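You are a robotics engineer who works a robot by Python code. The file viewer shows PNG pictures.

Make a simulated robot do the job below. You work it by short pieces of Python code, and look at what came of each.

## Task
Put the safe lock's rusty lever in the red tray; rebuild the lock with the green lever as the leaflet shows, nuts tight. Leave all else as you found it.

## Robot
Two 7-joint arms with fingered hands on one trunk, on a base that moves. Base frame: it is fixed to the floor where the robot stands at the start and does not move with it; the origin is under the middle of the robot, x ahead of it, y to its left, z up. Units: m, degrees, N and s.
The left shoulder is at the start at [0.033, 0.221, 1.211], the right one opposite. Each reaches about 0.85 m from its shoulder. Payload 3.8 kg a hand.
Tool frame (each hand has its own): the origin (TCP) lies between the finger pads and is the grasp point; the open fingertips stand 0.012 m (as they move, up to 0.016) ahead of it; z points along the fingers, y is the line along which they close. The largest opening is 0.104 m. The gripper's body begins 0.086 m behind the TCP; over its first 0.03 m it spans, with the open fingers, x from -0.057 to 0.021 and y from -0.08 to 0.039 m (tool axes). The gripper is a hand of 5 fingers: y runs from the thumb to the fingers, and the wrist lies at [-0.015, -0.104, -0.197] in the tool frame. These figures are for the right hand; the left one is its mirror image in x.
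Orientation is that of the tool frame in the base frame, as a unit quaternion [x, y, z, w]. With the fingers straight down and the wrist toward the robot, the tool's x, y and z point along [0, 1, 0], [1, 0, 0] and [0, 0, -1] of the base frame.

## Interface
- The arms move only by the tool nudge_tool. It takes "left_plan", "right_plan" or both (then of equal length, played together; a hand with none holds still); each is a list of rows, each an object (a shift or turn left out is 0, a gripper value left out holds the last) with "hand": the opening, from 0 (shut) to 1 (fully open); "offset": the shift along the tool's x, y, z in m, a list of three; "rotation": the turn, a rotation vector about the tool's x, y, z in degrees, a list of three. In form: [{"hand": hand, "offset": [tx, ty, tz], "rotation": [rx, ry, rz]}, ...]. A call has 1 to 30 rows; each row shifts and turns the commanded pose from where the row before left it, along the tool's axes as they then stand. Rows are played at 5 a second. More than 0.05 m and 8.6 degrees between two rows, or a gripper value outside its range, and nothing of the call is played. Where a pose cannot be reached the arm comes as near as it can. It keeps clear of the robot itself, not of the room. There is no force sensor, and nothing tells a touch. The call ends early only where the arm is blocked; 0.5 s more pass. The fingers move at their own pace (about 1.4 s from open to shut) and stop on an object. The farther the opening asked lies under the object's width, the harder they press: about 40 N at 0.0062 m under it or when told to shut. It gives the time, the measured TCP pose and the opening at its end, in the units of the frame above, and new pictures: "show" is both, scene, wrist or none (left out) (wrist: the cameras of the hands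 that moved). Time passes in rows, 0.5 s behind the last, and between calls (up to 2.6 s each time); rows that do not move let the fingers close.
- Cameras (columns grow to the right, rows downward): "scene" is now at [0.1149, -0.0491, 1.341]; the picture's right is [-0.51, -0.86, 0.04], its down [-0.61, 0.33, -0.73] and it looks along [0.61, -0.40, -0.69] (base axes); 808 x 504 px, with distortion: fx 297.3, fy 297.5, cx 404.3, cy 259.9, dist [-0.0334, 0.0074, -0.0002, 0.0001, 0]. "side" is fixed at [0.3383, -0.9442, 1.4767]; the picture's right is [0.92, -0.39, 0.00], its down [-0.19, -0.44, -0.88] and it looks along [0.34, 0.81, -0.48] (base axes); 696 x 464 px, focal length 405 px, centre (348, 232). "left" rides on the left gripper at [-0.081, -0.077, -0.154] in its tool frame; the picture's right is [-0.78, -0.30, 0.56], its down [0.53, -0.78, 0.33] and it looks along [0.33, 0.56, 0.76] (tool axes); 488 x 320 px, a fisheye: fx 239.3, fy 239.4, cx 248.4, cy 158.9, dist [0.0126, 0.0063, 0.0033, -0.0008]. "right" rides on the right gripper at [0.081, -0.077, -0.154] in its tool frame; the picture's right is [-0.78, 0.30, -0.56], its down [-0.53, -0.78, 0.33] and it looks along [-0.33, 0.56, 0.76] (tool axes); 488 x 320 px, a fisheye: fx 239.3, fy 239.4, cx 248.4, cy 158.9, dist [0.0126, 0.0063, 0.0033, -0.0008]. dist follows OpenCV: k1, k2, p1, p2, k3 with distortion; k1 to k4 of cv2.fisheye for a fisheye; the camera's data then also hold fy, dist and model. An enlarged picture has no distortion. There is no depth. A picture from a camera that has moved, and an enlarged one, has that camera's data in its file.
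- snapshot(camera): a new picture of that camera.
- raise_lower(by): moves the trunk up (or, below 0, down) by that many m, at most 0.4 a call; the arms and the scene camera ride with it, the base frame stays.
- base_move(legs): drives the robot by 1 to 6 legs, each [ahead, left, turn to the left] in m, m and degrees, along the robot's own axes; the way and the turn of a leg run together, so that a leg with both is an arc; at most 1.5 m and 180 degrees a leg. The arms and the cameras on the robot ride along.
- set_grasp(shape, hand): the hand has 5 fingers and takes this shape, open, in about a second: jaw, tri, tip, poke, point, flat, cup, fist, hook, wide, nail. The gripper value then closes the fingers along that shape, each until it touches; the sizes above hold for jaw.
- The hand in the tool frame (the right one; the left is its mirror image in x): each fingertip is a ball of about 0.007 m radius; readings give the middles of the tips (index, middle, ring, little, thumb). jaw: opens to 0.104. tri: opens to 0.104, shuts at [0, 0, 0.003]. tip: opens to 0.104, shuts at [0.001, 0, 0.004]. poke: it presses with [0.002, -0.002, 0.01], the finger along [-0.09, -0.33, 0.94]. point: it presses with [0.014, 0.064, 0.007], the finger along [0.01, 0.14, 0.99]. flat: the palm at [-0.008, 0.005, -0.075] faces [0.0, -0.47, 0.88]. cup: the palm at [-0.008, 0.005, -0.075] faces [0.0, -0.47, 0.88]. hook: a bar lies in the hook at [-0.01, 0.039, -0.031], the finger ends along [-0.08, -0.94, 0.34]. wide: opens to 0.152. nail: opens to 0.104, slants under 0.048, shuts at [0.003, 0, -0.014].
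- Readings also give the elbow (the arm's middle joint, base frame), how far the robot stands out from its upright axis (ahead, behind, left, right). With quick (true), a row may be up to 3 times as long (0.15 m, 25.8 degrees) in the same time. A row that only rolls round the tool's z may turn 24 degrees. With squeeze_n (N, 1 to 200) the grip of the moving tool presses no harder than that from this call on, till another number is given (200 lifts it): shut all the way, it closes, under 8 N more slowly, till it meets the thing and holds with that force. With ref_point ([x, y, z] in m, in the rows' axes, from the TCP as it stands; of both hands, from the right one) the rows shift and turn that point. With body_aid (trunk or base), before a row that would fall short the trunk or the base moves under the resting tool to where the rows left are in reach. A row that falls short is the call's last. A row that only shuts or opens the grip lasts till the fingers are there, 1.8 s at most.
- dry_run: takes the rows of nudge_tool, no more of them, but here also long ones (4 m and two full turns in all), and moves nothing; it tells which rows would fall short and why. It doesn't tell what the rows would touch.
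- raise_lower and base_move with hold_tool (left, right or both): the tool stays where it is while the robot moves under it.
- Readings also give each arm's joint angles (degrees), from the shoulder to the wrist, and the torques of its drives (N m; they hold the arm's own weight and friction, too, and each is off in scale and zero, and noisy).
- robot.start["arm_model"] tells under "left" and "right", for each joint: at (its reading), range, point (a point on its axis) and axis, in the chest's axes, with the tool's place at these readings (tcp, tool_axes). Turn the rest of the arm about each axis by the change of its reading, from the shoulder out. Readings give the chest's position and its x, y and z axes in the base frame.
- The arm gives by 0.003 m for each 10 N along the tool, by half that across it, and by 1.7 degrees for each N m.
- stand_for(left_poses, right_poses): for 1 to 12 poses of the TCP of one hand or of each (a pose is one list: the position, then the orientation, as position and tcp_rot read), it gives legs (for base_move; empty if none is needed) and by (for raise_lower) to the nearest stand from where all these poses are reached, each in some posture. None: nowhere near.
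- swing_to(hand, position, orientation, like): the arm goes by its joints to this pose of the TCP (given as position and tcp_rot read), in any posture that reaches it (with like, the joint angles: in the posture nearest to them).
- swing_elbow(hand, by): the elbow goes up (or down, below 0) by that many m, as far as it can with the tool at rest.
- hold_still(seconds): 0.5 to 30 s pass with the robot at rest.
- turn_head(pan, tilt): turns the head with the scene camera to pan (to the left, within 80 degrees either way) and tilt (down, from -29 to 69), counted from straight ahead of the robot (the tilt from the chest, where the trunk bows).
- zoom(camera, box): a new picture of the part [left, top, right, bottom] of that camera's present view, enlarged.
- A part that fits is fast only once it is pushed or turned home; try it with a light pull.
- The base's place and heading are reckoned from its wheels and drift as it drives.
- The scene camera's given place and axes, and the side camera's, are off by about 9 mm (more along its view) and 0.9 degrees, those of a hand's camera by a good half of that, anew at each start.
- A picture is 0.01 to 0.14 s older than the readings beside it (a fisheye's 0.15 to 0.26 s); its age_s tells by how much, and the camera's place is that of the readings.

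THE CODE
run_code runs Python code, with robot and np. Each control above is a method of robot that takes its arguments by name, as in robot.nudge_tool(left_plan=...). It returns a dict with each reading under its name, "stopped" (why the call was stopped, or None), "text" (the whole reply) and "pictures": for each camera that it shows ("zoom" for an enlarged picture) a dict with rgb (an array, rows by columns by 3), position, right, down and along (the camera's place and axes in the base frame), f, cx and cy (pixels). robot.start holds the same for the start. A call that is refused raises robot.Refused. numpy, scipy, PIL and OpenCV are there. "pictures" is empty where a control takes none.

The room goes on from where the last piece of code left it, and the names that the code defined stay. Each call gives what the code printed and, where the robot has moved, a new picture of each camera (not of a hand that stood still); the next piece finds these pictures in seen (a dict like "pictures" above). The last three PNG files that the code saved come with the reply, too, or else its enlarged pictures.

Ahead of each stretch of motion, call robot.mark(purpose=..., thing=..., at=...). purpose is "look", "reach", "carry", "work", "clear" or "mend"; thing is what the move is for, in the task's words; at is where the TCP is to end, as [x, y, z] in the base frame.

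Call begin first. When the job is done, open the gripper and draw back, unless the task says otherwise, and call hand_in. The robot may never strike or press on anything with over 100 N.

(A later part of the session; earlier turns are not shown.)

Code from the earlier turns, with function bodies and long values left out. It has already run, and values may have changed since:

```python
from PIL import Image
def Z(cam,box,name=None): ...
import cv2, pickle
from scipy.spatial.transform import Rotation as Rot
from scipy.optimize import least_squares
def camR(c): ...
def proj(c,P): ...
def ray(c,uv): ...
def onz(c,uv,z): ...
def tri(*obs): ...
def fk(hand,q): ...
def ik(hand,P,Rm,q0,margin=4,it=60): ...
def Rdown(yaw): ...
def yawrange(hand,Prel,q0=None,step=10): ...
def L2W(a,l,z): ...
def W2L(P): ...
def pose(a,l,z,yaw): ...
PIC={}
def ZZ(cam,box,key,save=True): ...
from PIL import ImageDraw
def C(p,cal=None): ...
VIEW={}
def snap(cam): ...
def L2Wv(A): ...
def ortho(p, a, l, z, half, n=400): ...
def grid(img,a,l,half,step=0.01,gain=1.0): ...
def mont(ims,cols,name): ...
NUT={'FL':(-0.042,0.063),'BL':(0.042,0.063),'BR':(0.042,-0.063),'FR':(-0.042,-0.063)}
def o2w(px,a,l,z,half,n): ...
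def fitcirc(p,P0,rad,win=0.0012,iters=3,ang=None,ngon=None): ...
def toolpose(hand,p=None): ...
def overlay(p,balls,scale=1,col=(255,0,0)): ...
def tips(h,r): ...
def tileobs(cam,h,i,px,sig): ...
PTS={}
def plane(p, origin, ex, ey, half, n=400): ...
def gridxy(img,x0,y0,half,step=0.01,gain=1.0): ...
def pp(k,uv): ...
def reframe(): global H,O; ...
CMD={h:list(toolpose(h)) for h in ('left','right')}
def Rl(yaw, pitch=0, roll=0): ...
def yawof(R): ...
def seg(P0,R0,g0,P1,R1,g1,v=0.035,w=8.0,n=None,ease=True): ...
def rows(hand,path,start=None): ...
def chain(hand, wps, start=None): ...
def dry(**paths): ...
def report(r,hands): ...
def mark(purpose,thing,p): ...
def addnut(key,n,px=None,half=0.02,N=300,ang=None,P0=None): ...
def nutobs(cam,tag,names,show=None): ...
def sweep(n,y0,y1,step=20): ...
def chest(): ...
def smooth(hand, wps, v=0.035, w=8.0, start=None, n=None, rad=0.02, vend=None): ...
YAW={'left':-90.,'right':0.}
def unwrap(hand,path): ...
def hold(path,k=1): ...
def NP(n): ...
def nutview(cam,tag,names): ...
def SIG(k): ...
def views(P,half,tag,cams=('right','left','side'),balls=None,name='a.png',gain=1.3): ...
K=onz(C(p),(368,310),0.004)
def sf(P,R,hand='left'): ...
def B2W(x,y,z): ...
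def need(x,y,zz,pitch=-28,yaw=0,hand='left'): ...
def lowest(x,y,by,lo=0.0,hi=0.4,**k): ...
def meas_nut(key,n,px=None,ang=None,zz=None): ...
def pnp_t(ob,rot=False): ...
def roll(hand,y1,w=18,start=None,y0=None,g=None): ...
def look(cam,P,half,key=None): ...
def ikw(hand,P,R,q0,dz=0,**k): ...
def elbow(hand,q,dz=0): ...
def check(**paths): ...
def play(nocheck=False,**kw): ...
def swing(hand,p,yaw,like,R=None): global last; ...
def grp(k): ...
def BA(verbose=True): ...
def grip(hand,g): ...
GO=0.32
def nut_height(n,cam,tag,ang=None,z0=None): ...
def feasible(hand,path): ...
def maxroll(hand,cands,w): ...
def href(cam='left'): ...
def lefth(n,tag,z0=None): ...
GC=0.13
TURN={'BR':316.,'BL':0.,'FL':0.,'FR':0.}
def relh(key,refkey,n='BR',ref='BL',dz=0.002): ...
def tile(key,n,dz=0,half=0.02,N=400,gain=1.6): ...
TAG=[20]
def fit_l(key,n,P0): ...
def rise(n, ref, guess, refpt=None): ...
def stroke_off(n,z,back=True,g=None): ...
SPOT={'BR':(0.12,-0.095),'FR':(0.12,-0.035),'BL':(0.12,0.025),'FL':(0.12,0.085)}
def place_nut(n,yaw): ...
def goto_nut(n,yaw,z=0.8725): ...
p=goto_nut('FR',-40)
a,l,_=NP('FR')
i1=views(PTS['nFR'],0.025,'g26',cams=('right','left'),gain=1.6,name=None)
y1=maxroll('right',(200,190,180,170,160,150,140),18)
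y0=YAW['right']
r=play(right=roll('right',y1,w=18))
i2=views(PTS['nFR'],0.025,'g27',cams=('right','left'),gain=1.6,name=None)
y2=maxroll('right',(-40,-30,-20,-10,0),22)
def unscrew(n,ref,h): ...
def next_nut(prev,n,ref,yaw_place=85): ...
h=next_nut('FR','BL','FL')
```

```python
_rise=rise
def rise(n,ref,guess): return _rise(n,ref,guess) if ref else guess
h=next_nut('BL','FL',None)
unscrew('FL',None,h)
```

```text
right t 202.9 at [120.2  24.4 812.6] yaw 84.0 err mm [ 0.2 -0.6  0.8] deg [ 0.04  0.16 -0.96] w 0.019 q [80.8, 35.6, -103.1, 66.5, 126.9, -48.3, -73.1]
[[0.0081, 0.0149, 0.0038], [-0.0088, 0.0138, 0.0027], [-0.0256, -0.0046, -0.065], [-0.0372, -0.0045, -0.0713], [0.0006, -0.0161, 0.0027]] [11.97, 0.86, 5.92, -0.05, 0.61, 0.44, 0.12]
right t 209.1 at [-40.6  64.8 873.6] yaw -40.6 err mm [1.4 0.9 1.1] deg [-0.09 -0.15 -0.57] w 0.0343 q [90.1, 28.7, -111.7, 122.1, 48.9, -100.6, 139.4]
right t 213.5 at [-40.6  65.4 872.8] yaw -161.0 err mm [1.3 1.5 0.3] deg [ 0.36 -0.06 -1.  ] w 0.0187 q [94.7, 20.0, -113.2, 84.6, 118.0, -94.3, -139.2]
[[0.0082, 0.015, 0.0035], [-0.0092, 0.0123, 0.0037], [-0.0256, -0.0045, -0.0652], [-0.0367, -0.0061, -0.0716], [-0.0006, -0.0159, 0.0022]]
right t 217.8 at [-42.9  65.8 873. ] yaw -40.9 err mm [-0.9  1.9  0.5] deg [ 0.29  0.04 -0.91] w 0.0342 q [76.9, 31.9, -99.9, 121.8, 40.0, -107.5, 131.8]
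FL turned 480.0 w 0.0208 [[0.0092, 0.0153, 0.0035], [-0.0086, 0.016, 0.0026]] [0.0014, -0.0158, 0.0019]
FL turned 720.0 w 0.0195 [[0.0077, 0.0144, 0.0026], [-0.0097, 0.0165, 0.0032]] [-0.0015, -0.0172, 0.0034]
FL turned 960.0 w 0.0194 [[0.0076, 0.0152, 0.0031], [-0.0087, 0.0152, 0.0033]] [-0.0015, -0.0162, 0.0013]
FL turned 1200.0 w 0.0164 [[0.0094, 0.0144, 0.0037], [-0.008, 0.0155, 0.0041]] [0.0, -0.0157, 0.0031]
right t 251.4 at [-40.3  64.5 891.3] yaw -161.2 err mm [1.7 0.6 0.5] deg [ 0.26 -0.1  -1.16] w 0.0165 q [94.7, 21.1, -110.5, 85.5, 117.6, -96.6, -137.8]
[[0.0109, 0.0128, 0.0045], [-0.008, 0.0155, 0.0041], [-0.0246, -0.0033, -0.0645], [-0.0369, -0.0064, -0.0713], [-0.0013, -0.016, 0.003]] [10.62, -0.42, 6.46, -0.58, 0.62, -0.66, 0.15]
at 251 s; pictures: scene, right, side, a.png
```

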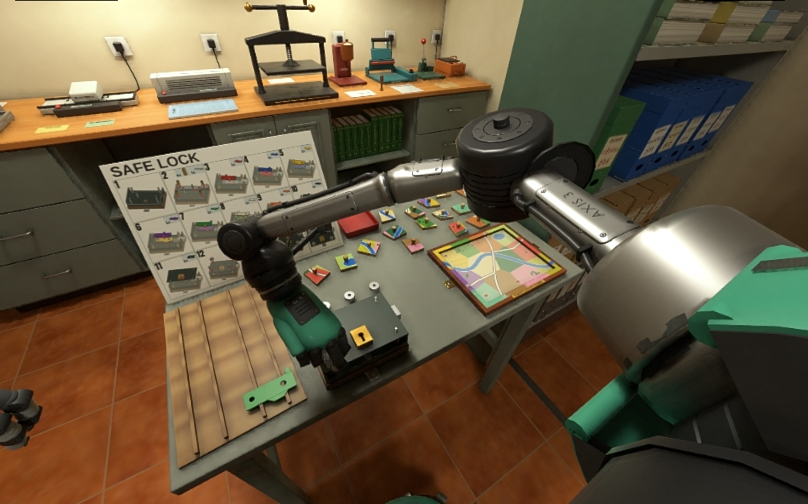

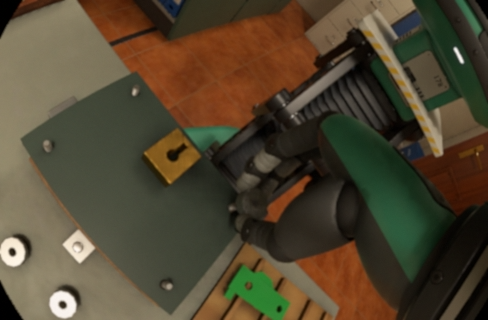

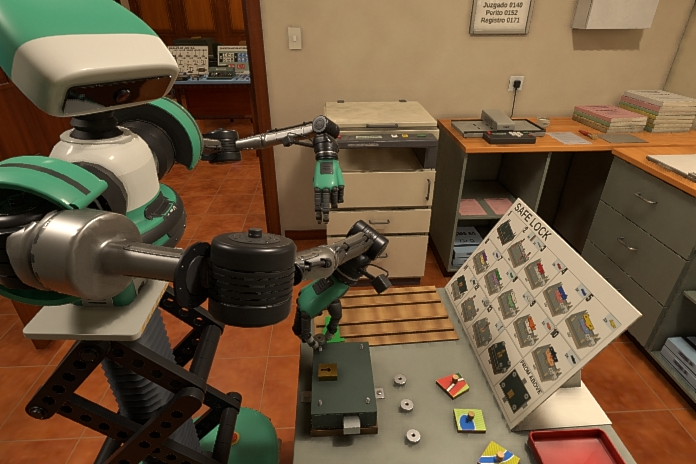

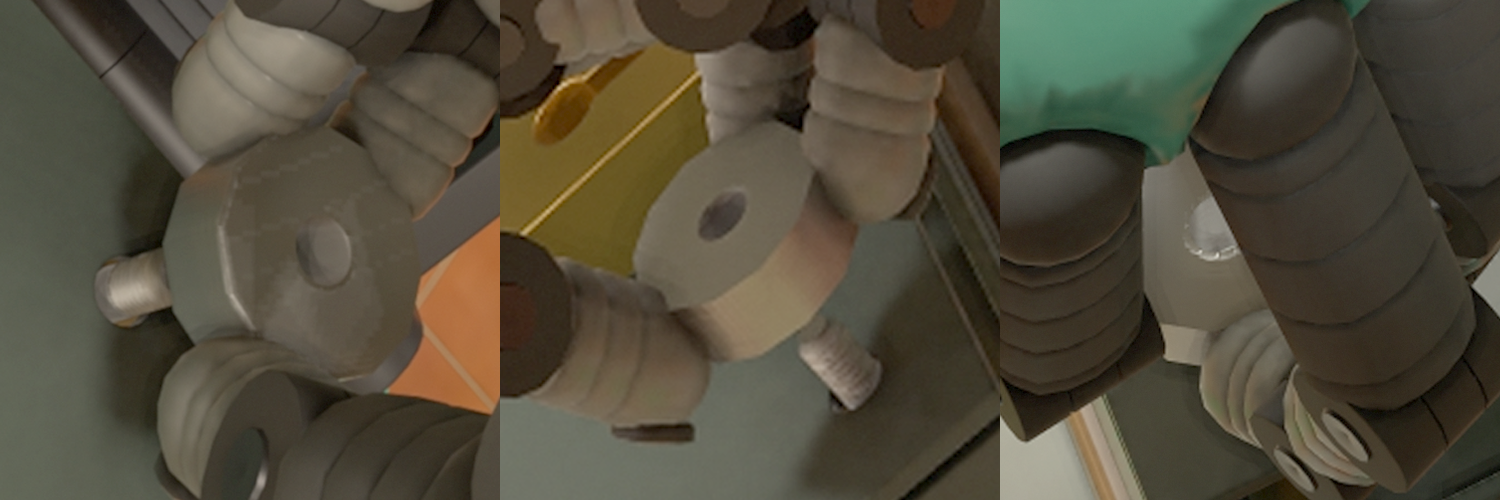

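```python
place_nut('FL',85)
mark("clear","nut from the front left",(*SPOT['FL'],0.9))
play(quiet=True,right=grip('right',GO))
snap('left'); z=look('left',K,0.05,'floor3')
ims=[]
for k in ('floor1','floor2','floor3'):
    a,l,_=W2L(K); ims.append(grid(ortho(PIC[k],a,l,0.015,0.07,500),a,l,0.07,0.02,gain=1.4))
mont(ims,3,'a.png')
snap('scene'); z=look('scene',L2W(0.02,-0.2,0.8),0.14,'room1'); Image.fromarray(grid(ortho(z,0.02,-0.2,0.801,0.14,600),0.02,-0.2,0.14,0.02)).save('b.png')
```

```text
right t 256.0 at [122.8  82.  811.3] yaw 84.1 err mm [ 2.8 -3.  -0.5] deg [ 0.07  0.08 -0.93] w 0.0166 q [84.4, 27.4, -109.9, 64.4, 131.5, -43.4, -69.9]
[[0.0091, 0.0122, 0.0044], [-0.008, 0.0155, 0.0041], [-0.0246, -0.0033, -0.0645], [-0.0369, -0.0064, -0.0713], [0.0003, -0.0168, 0.0039]] [11.48, -0.4, 5.98, -0.12, 0.57, 0.38, 0.13]
at 258 s; pictures: scene, right, side, a.png, b.png
```

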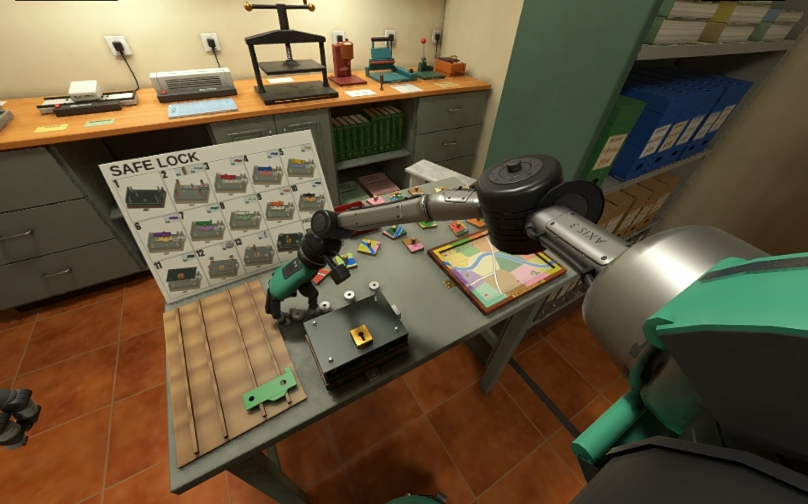

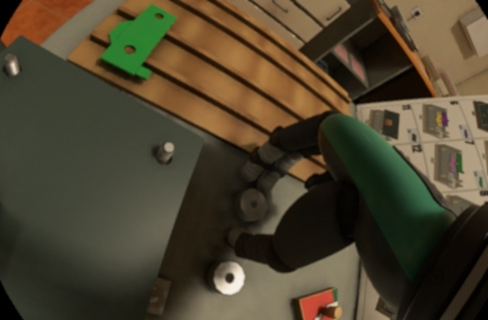

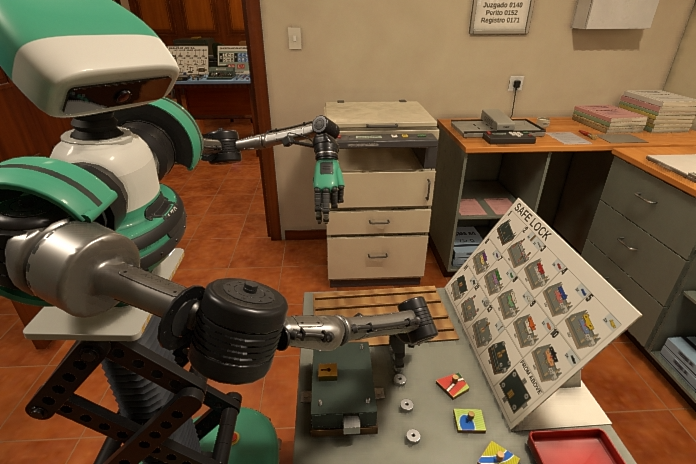

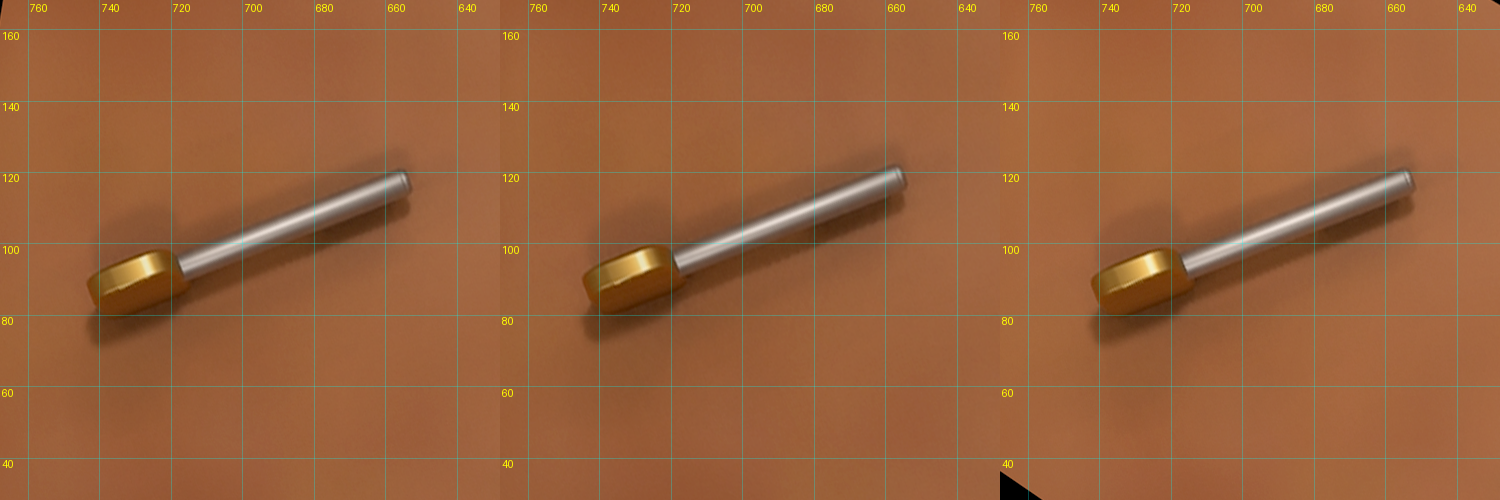

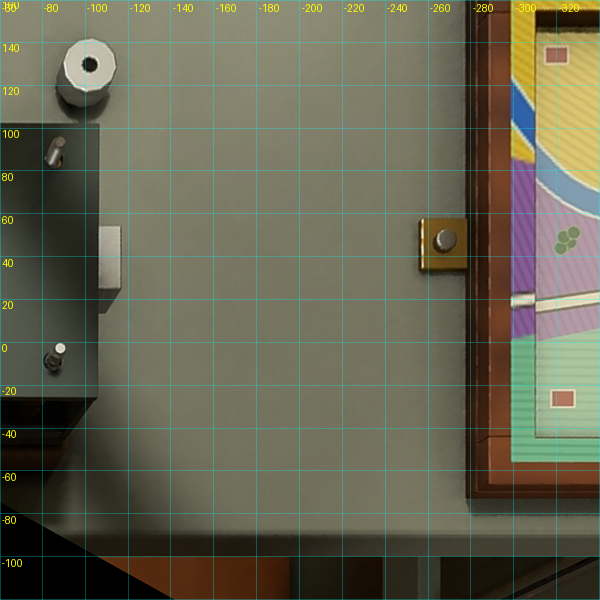

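```python
def resync_rot(hand):
    snap(hand); P,R=toolpose(hand); CMD[hand][1]=R; YAW[hand]+= (yawof(R)-YAW[hand]+180)%360-180
def resync_yaw(hand,d):
    CMD[hand][1]=Rot.from_euler('z',d,degrees=True).as_matrix()@CMD[hand][1]; YAW[hand]+=d
resync_yaw('right',-0.9)
BLK=(-0.0275,0.0)
mark("reach","cover of the safe lock",(*BLK,0.873))
a0,l0,z0=W2L(CMD['right'][0])
r=play(right=hold(smooth('right',[((a0,l0,0.84),None,None,0.02),((a0,l0,0.905),75,0.4),((*BLK,0.915),0,0.52)]),2))
def findcirc(p,P0,rad,search=0.004,sign=0):
    a,l,z=W2L(P0); half=search+rad+0.001; N=int(2*half/0.00005); im=ortho(p,a,l,z,half,N).astype(np.float32)
    im=cv2.GaussianBlur(np.sqrt(im+4),(0,0),2.0); gx=cv2.Sobel(im,cv2.CV_32F,1,0);gy=cv2.Sobel(im,cv2.CV_32F,0,1)
    s=2*half/N; rp=rad/s; m=int(search/s); c=(N-1)/2; acc=np.zeros((2*m+1,2*m+1),np.float32)
    for t in np.linspace(0,2*np.pi,48,endpoint=False):
        g=np.linalg.norm(gx*np.cos(t)+gy*np.sin(t),axis=2) if sign==0 else np.maximum(0,-sign*(gx*np.cos(t)+gy*np.sin(t)).mean(2))
        g=np.sqrt(g).astype(np.float32); acc+=cv2.getRectSubPix(g,(2*m+1,2*m+1),(c+rp*np.cos(t),c+rp*np.sin(t)))
    iy,ix=np.unravel_index(acc.argmax(),acc.shape)
    return L2W(a-(iy-m)*s,l-(ix-m)*s,z),acc.max()/np.median(acc)
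STUD={n:PTS['n'+n]-[0,0,0.002] for n in NUT}
def circtile(p,P0,P,rad,half=0.008,N=200):
    a,l,z=W2L(P0); im=Image.fromarray(np.clip(255*(ortho(p,a,l,z,half,N)/255.)**0.65,0,255).astype(np.uint8)); b=W2L(P)
    x=(l+half-b[1])/(2*half)*N-0.5; y=(a+half-b[0])/(2*half)*N-0.5; rp=rad/(2*half)*N
    ImageDraw.Draw(im).ellipse([x-rp,y-rp,x+rp,y+rp],outline=(255,0,0)); return np.array(im)
def visible(cam,P,m=15):
    c=C(VIEW[cam]); uv=proj(c,P)[0]; Hh,Ww=c['rgb'].shape[:2]; return (np.array(P)-c['position'])@c['along']>0.02 and m<uv[0]<Ww-m and m<uv[1]<Hh-m
def locate(hand,marks,name='a.png',rad=0.002,search=0.004):
    TAG[0]+=1; snap(hand); ob=[];ims=[]
    for n,X in marks.items():
        if not visible(hand,X): continue
        k=f'{hand}{TAG[0]}_{n}'; p=look(hand,X,0.012,k); P,q=findcirc(p,X,rad,search); ob.append((k,X,proj(C(p),P)[0])); ims.append(circtile(p,X,P,rad)); print(n,np.round((W2L(P)-W2L(X))*1000,1),round(q,2),end='; ')
    print()
    if name: mont(ims,len(ims),name)
    return ob
def solve(hand,ob,sigz=0.0012):
    def res(x): return np.r_[np.concatenate([(proj(C(PIC[k]),X-x)[0]-uv)/PIC[k]['f']*np.linalg.norm(X-PIC[k]['position'])/0.00015 for k,X,uv in ob]),x/0.0012]
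    f=least_squares(res,np.zeros(3),x_scale=0.001,loss='soft_l1'); P,R=toolpose(hand,PIC[ob[0][0]])
    print('data off by',np.round((W2L(P+f.x)-W2L(P))*1000,1),'true',np.round(W2L(P+f.x)*1000,1),'true-cmd',np.round((W2L(P+f.x)-W2L(CMD[hand][0]))*1000,1),'res',np.round(f.fun[:-3]*0.15,2))
    return f.x
ob=locate('right',STUD); x=solve('right',ob)
```

```text
right t 261.1 at [-26.5  -1.3 915.3] yaw -0.2 err mm [ 1.  -1.3  0.3] deg [-0.07  0.04 -0.19] w 0.0532 q [105.8, 59.0, -122.9, 137.2, 36.9, -67.9, 94.0]
FL [ 0.3 -0.1  0. ] 5.72; BL [-0.6  0.   0. ] 6.35; BR [-0.4  1.4  0. ] 5.02; FR [ 2.3 -0.8  0. ] 1.88; 
data off by [-1.1  0.2  2.2] true [-27.7  -1.  917.5] true-cmd [-0.2 -1.   2.5] res [ 0.01 -0.17  0.15 -0.06  0.04  0.03 -2.28  1.02]
at 261 s; pictures: scene, right, side, a.png
```

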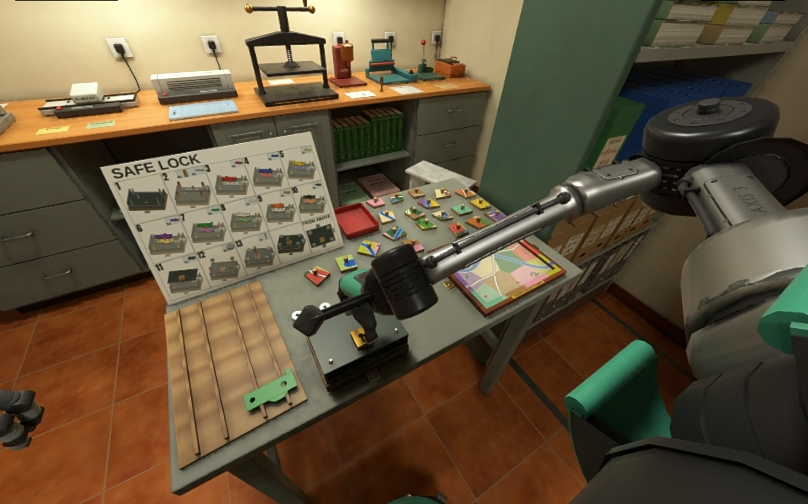

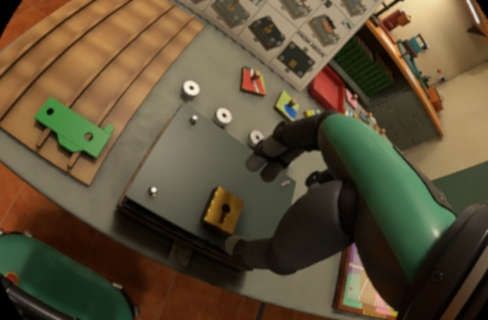

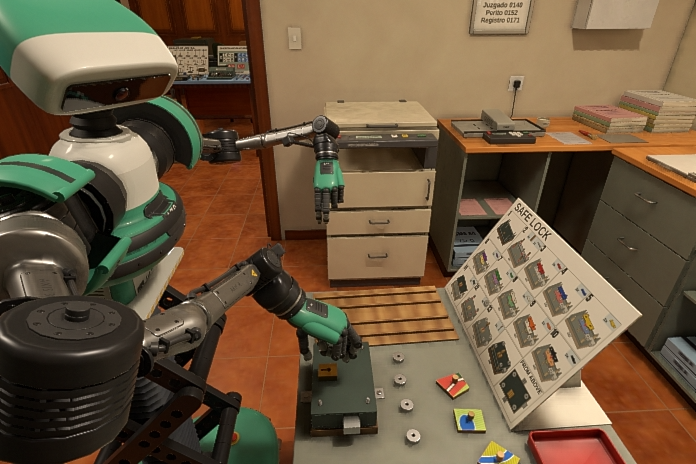

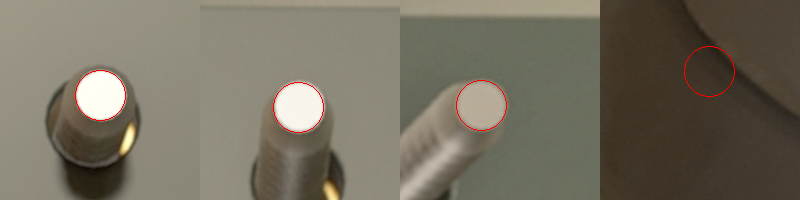

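```python
snap('scene')
for n in NUT:
    p=look('scene',STUD[n],0.012); P,q=findcirc(p,STUD[n],0.002); c=C(p); d=P-c['position']; X=STUD[n]-c['position']; s=(X[:2]@d[:2])/(d[:2]@d[:2]); print(n,round(q,1),np.round(W2L(c['position']+s*d)*1000,2))
r=play(right=chain('right',[dict(p=(-0.0275,0.0007,0.8722),v=0.014),dict(g=0.25,n=1)]),squeeze_n=20); print(r['right_fingertips'],r['right_joint torques'])
COVPOSE=[CMD['right'][0].copy(),CMD['right'][1].copy()]
ob=locate('right',{k:STUD[k] for k in ('FL','BL','BR')},name=None); xc=solve('right',ob); COVTRUE=(toolpose('right')[0]+xc,toolpose('right')[1]); VIEW_COV0=VIEW['right']
i1=views(L2W(*BLK,0.87),0.05,'c1',cams=('right','left','side'),name=None)
mark("carry","cover of the safe lock",(0.012,-0.2075,0.815))
r=play(right=hold(chain('right',[dict(d=(0,0,0.016),v=0.004)]),2)); print(r['right_fingertips'],r['right_joint torques'])
i2=views(L2W(0,0,0.87),0.11,'c2',cams=('right','left','side'),name=None)
mont(i1+i2,3,'a.png')
```

```text
FL 6.7 [-41.97  63.9  870.36]
BL 1.4 [ 42.18  65.99 871.08]
BR 1.8 [ 43.03 -61.45 868.83]
FR 6.2 [-41.93 -63.95 870.29]
right t 263.6 at [-26.4  -1.5 872.5] yaw -0.1 err mm [ 1.1 -2.2  0.3] deg [-0.04  0.05 -0.06] w 0.0313 q [97.9, 57.3, -123.2, 133.5, 29.0, -66.2, 96.8]
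[[0.0081, 0.0223, 0.0039], [-0.0093, 0.0215, 0.0039], [-0.0252, -0.0071, -0.0607], [-0.0362, -0.0065, -0.0668], [-0.0002, -0.0211, 0.0023]] [6.27, -1.01, 5.53, 1.27, -0.65, 0.03, 0.14]
FL [0.3 0.2 0. ] 6.23; BL [-0.4  0.3  0. ] 6.78; BR [-0.8  1.9  0. ] 4.28; 
data off by [-1.  -0.1  1.7] true [-27.4  -1.5 874.2] true-cmd [ 0.1 -2.2  2. ] res [-0.05 -0.06 -0.04  0.14  0.12 -0.04]
right t 265.2 at [-28.3  -1.  887.8] yaw 0.0 err mm [-0.8 -1.7 -0.4] deg [-0.03  0.21  0.03] w 0.0288 q [99.6, 58.3, -121.8, 134.9, 32.1, -67.2, 94.9]
[[0.0079, 0.0231, 0.0038], [-0.0091, 0.023, 0.0046], [-0.0252, -0.0042, -0.0644], [-0.0367, -0.0058, -0.071], [-0.0002, -0.0211, 0.0023]] [8.32, -0.3, 7.46, 1.01, -1.45, -0.04, 0.17]
at 265 s; pictures: scene, right, side, a.png
```

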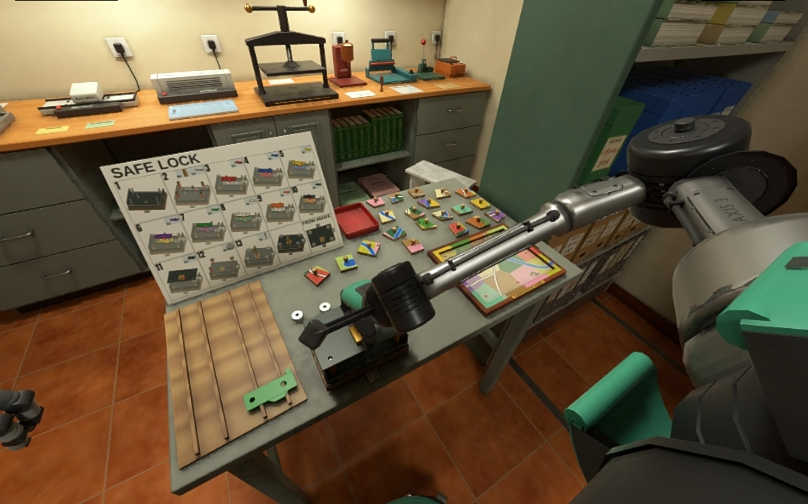

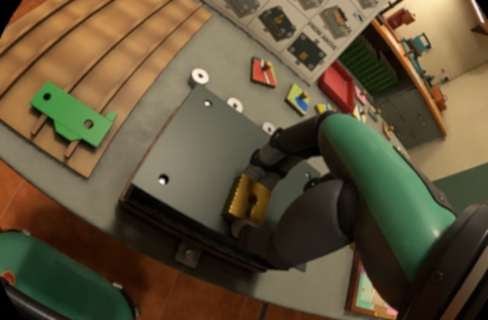

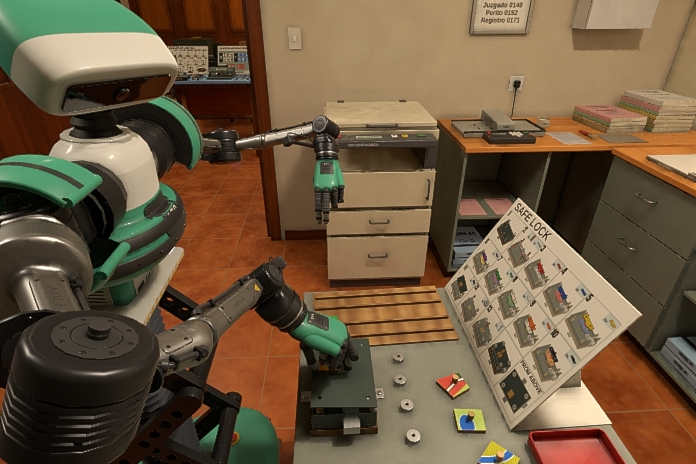

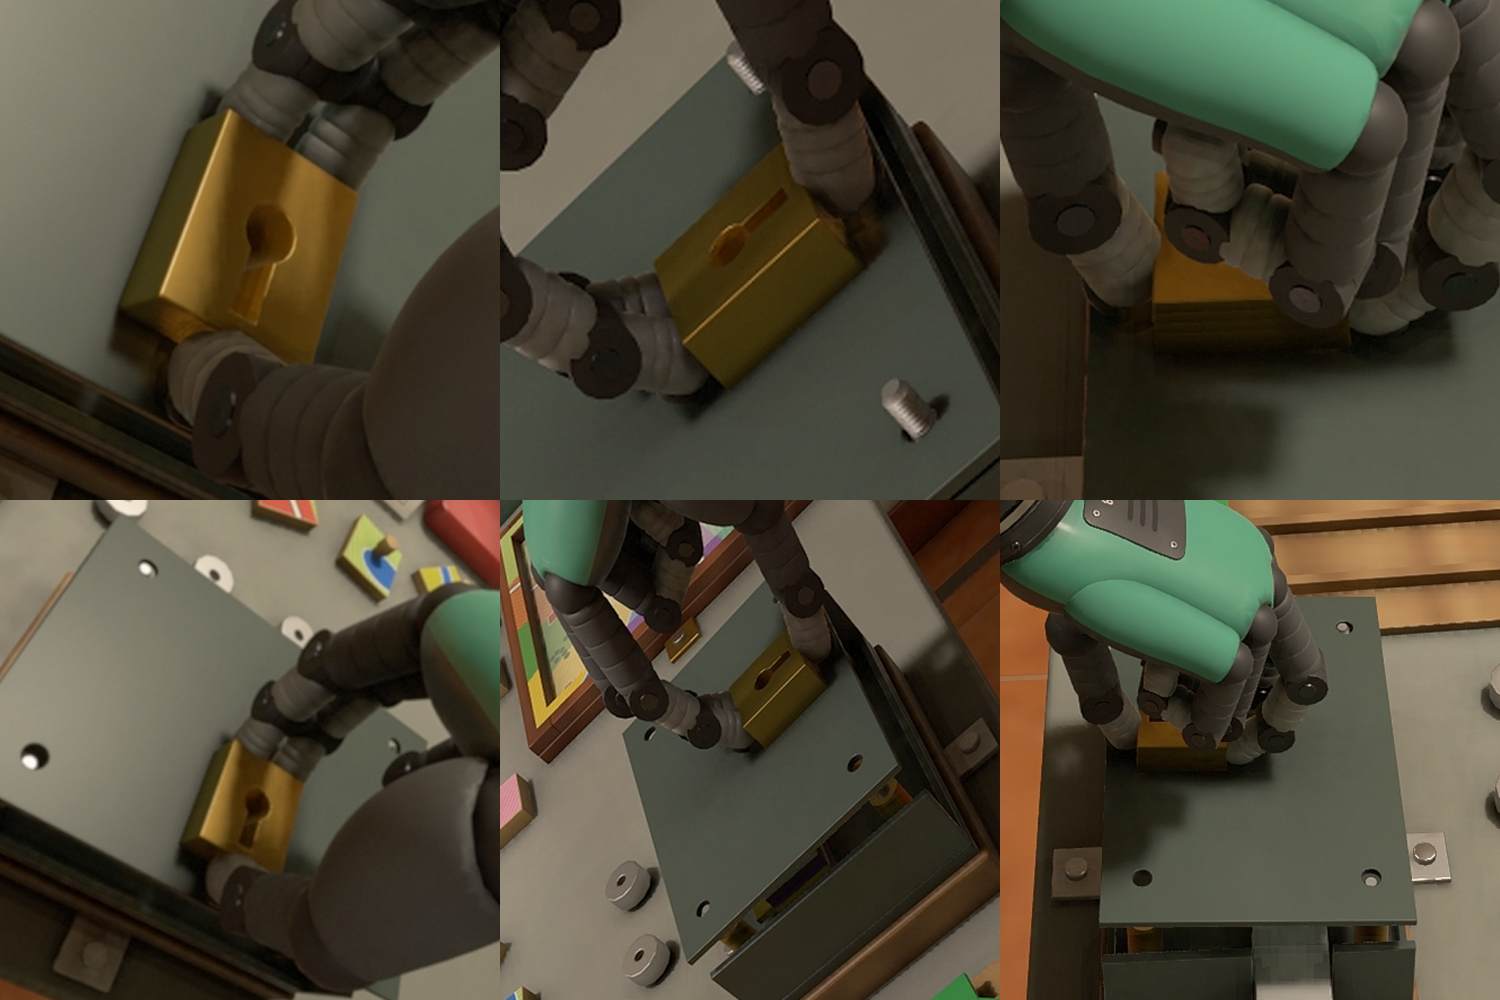

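```python
STUD={n:np.r_[PTS['n'+n][:2],0.8703] for n in NUT}
CSPOT=(0.012,-0.2075)
r=play(right=hold(smooth('right',[((-0.0275,0.0007,0.912),0,None,0.015),((*CSPOT,0.90),90,None,0.025),((*CSPOT,0.826),90,None,0.018),((*CSPOT,0.8138),90,None,0.005)],w=7)))
print(r['right_fingertips'],r['right_joint torques'])
views(L2W(0.012,-0.19,0.805),0.11,'c3',cams=('right','scene'))
snap('scene'); z=look('scene',L2W(0,0,0.85),0.085,'open1'); Image.fromarray((255*(z['rgb']/255.)**0.75).astype(np.uint8)).save('b.png')
snap('left'); z=look('left',L2W(0.01,0.01,0.85),0.06,'open1l'); Image.fromarray((255*(z['rgb']/255.)**0.65).astype(np.uint8)).resize((900,900),Image.BICUBIC).save('c.png')
```

```text
right t 270.2 at [  12.8 -210.9  815.1] yaw 90.0 err mm [ 0.8 -3.4  1.3] deg [-0.01 -0.09 -0.04] w 0.0298 q [89.0, 67.1, -117.4, 77.7, 139.1, -59.2, -103.8]
[[0.0079, 0.0218, 0.003], [-0.0079, 0.0218, 0.0035], [-0.0252, -0.0042, -0.0644], [-0.0367, -0.0058, -0.071], [-0.0002, -0.0214, 0.0022]] [8.07, 0.34, 6.77, -1.11, 0.87, 0.15, 0.03]
at 270 s; pictures: scene, right, side, a.png, b.png, c.png
```

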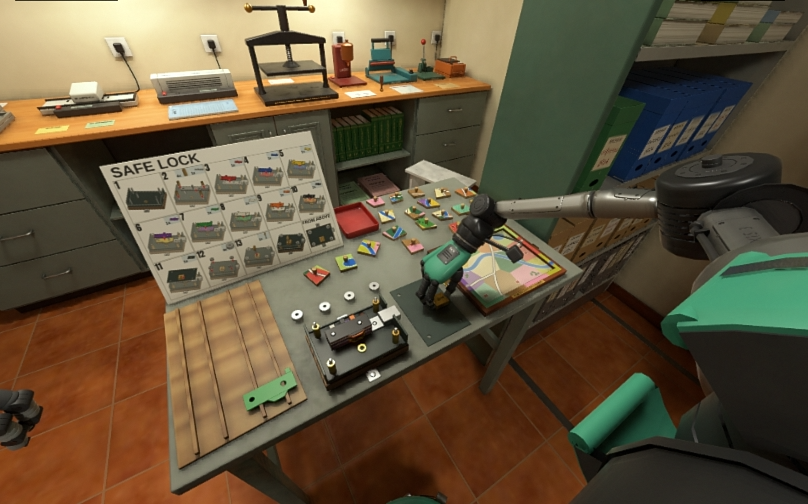

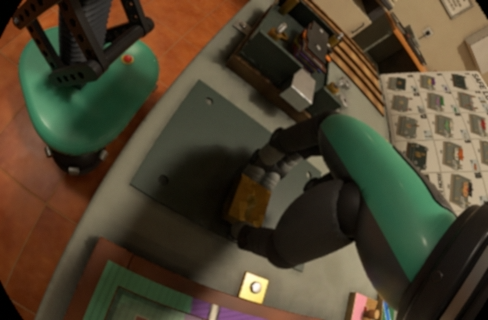

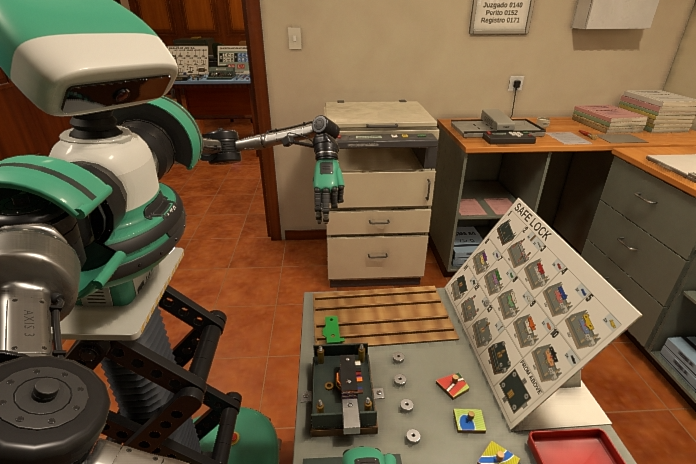

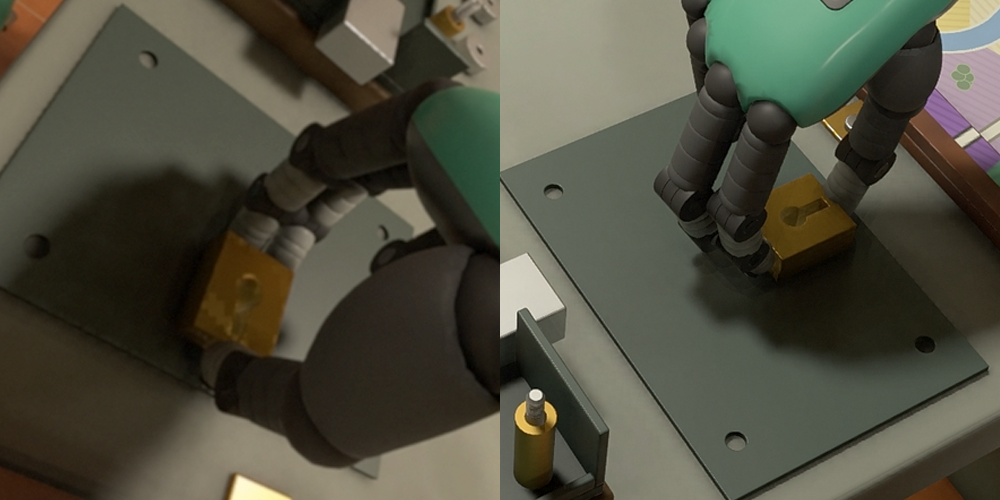

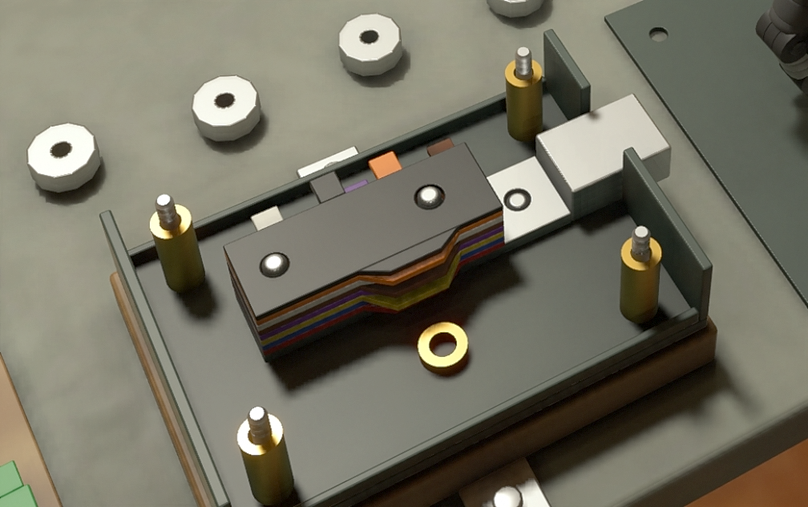

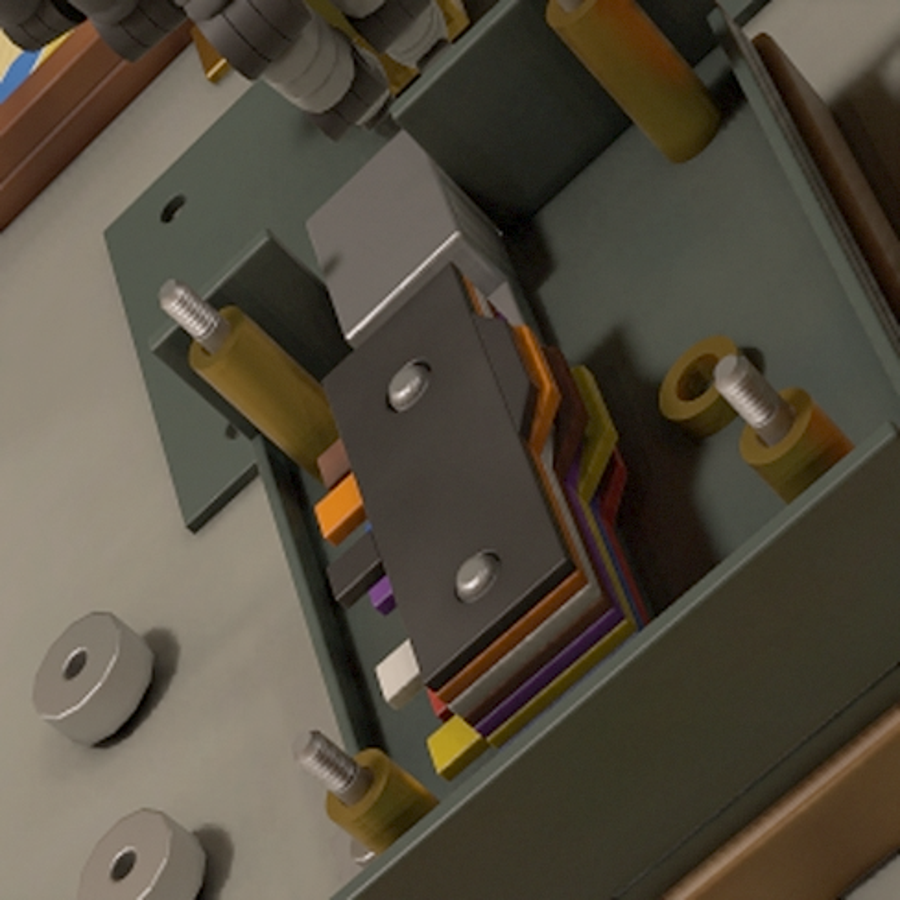

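```python
mark("clear","cover of the safe lock",(*CSPOT,0.88))
play(quiet=True,right=grip('right',0.5))
for c in ('scene','side','left'): snap(c); look(c,L2W(0.013,0.015,0.852),0.052,'stack1_'+c)
zt=0.856
mont([grid(ortho(PIC['stack1_'+c],0.013,0.015,zt,0.052,700),0.013,0.015,0.052,0.01,gain=1.6) for c in ('scene','side')],2,'a.png')
mont([gridxy(plane(PIC['stack1_scene'],(-0.003,0.015,0.845),(0,-1,0),(0,0,1),0.05,800),-0.015,0.845,0.05,0.005,gain=1.8)[250:550],gridxy(plane(PIC['stack1_left'],(0.013,0.058,0.845),(-1,0,0),(0,0,1),0.03,800),-0.013,0.845,0.03,0.005,gain=1.8)[150:550]],1,'b.png')
```

```text
at 272 s; pictures: scene, right, side, a.png, b.png
```

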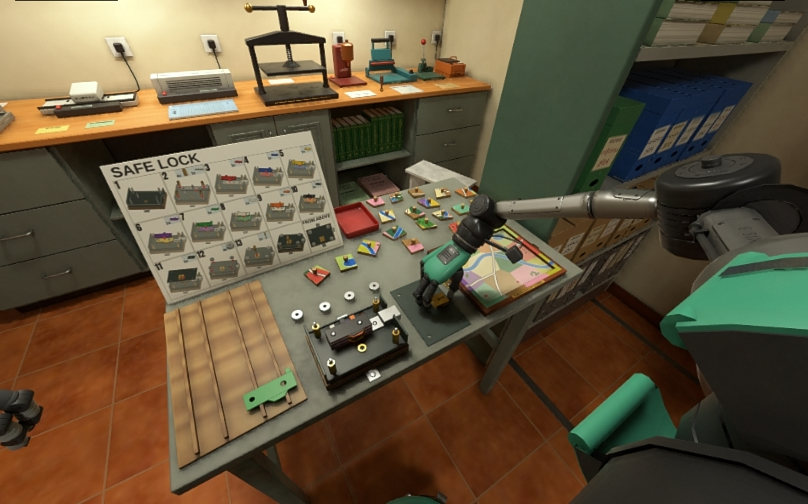

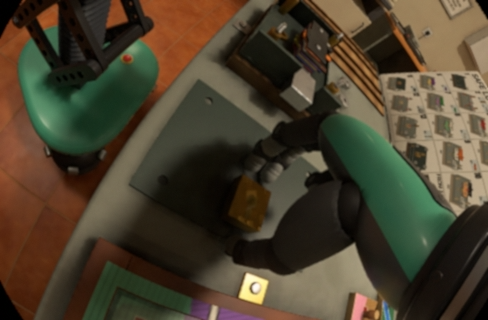

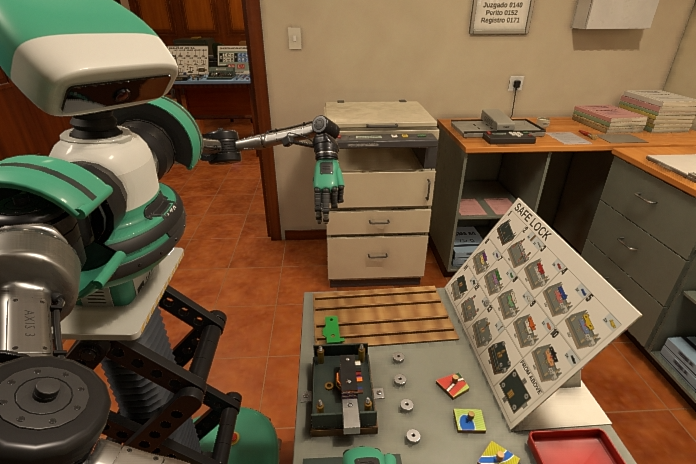

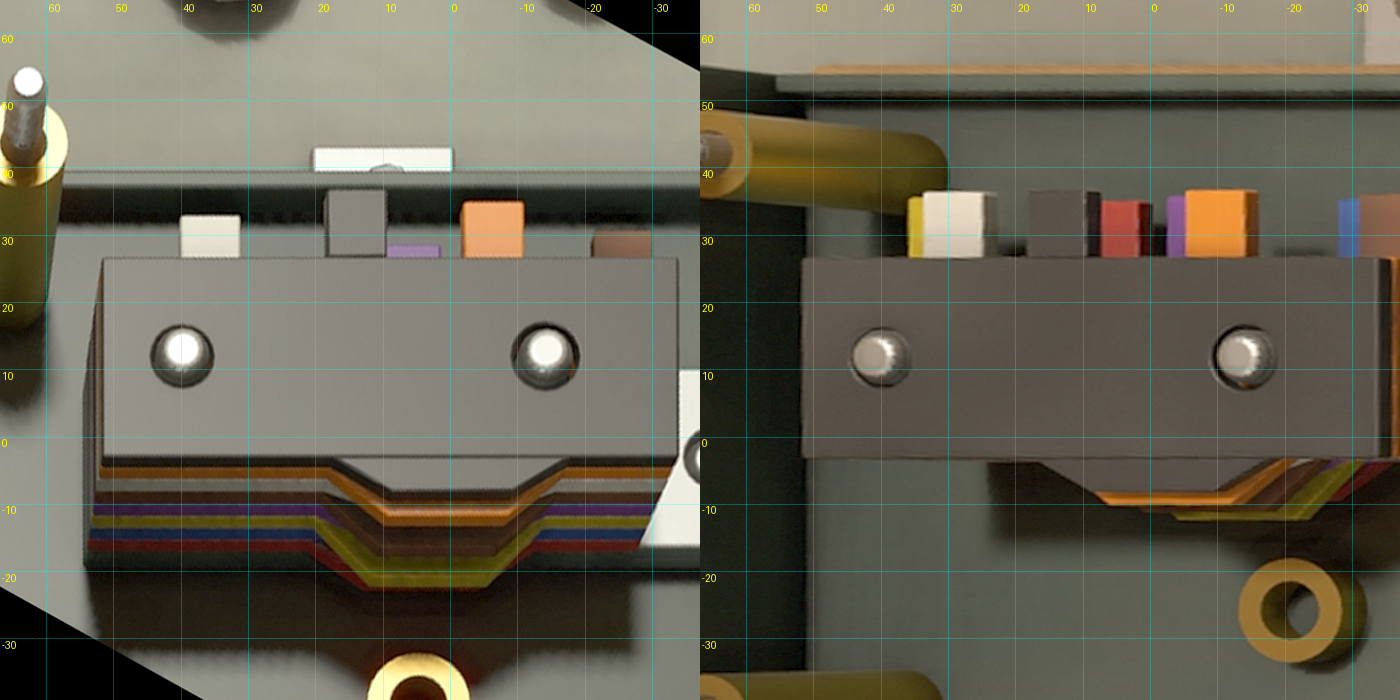

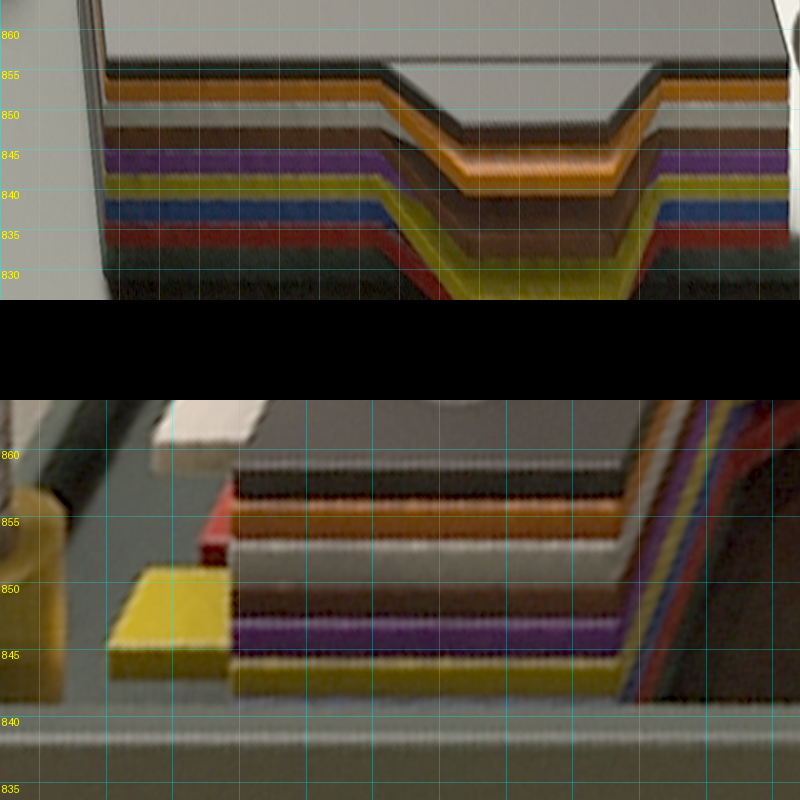

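```python
LEV=(0.012,0.009); ZT={'black':0.8563,'orange':0.8533,'white':0.8503,'rusty':0.8473,'purple':0.8443}
def tri2(keys,uvs): P,e=tri(*[(C(PIC[k]),uv) for k,uv in zip(keys,uvs)]); return np.round(W2L(P)*1000,1),np.round(e*1000,2)
mont([grid(ortho(look(c,L2W(0.012,-0.06,0.847),0.04),0.012,-0.06,0.847,0.035,400),0.012,-0.06,0.035,0.005,gain=1.2) for c in ('scene','side')],2,'b.png')
mark("reach","three levers above the rusty one",(*LEV,0.856))
a0,l0,z0=W2L(CMD['right'][0])
r=play(right=hold(smooth('right',[((a0,l0,0.85),None,None,0.02),((a0,l0+0.02,0.90),None,0.6),((LEV[0],LEV[1]-0.02,0.90),90,0.9),((LEV[0],LEV[1]+0.0015,0.876),90,0.9,0.012)]),2)); print(r['right_fingertips'])
_locate=locate
def locate(hand,marks,name='a.png',rad=0.002,search=0.004,qmin=3.0):
    TAG[0]+=1; snap(hand); ob=[];ims=[]
    for n,X in marks.items():
        if not visible(hand,X): continue
        k=f'{hand}{TAG[0]}_{n}'; p=look(hand,X,0.012,k); P,q=findcirc(p,X,rad,search); ims.append(circtile(p,X,P,rad)); print(n,np.round((W2L(P)-W2L(X))*1000,1)[:2],round(q,1),end='; ')
        if q>qmin: ob.append((k,X,proj(C(p),P)[0]))
    print()
    if name: mont(ims,len(ims),name)
    return ob
ob=locate('right',STUD); x=solve('right',ob)
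P,R=toolpose('right'); T=P+x+np.array(r['right_fingertips'])[[0,1,4]]@R.T; print(np.round([W2L(t)*1000 for t in T],1))
```

```text
right t 275.1 at [ 13.7   8.7 876.2] yaw 89.9 err mm [ 1.7 -1.8  0.2] deg [-0.11 -0.11 -0.07] w 0.0923 q [98.9, 53.9, -118.2, 101.2, 124.5, -42.5, -65.2]
[[0.0085, 0.054, 0.0038], [-0.0097, 0.0538, 0.004], [-0.025, -0.0068, -0.056], [-0.037, -0.0082, -0.0619], [-0.0004, -0.0551, 0.003]]
FL [ 1.7 -1.2] 3.7; BL [ 1.6 -1.4] 3.5; FR [ 1.7 -1.5] 2.0; 
data off by [-1.7  1.1  0.2] true [ 12.    9.8 876.4] true-cmd [ 0.  -0.7  0.4] res [-0.04  0.04  0.04 -0.06]
[[  3.6  63.8 872.5]
 [ 21.8  63.6 872.4]
 [ 12.3 -45.3 873.5]]
at 275 s; pictures: scene, right, side, b.png, a.png
```

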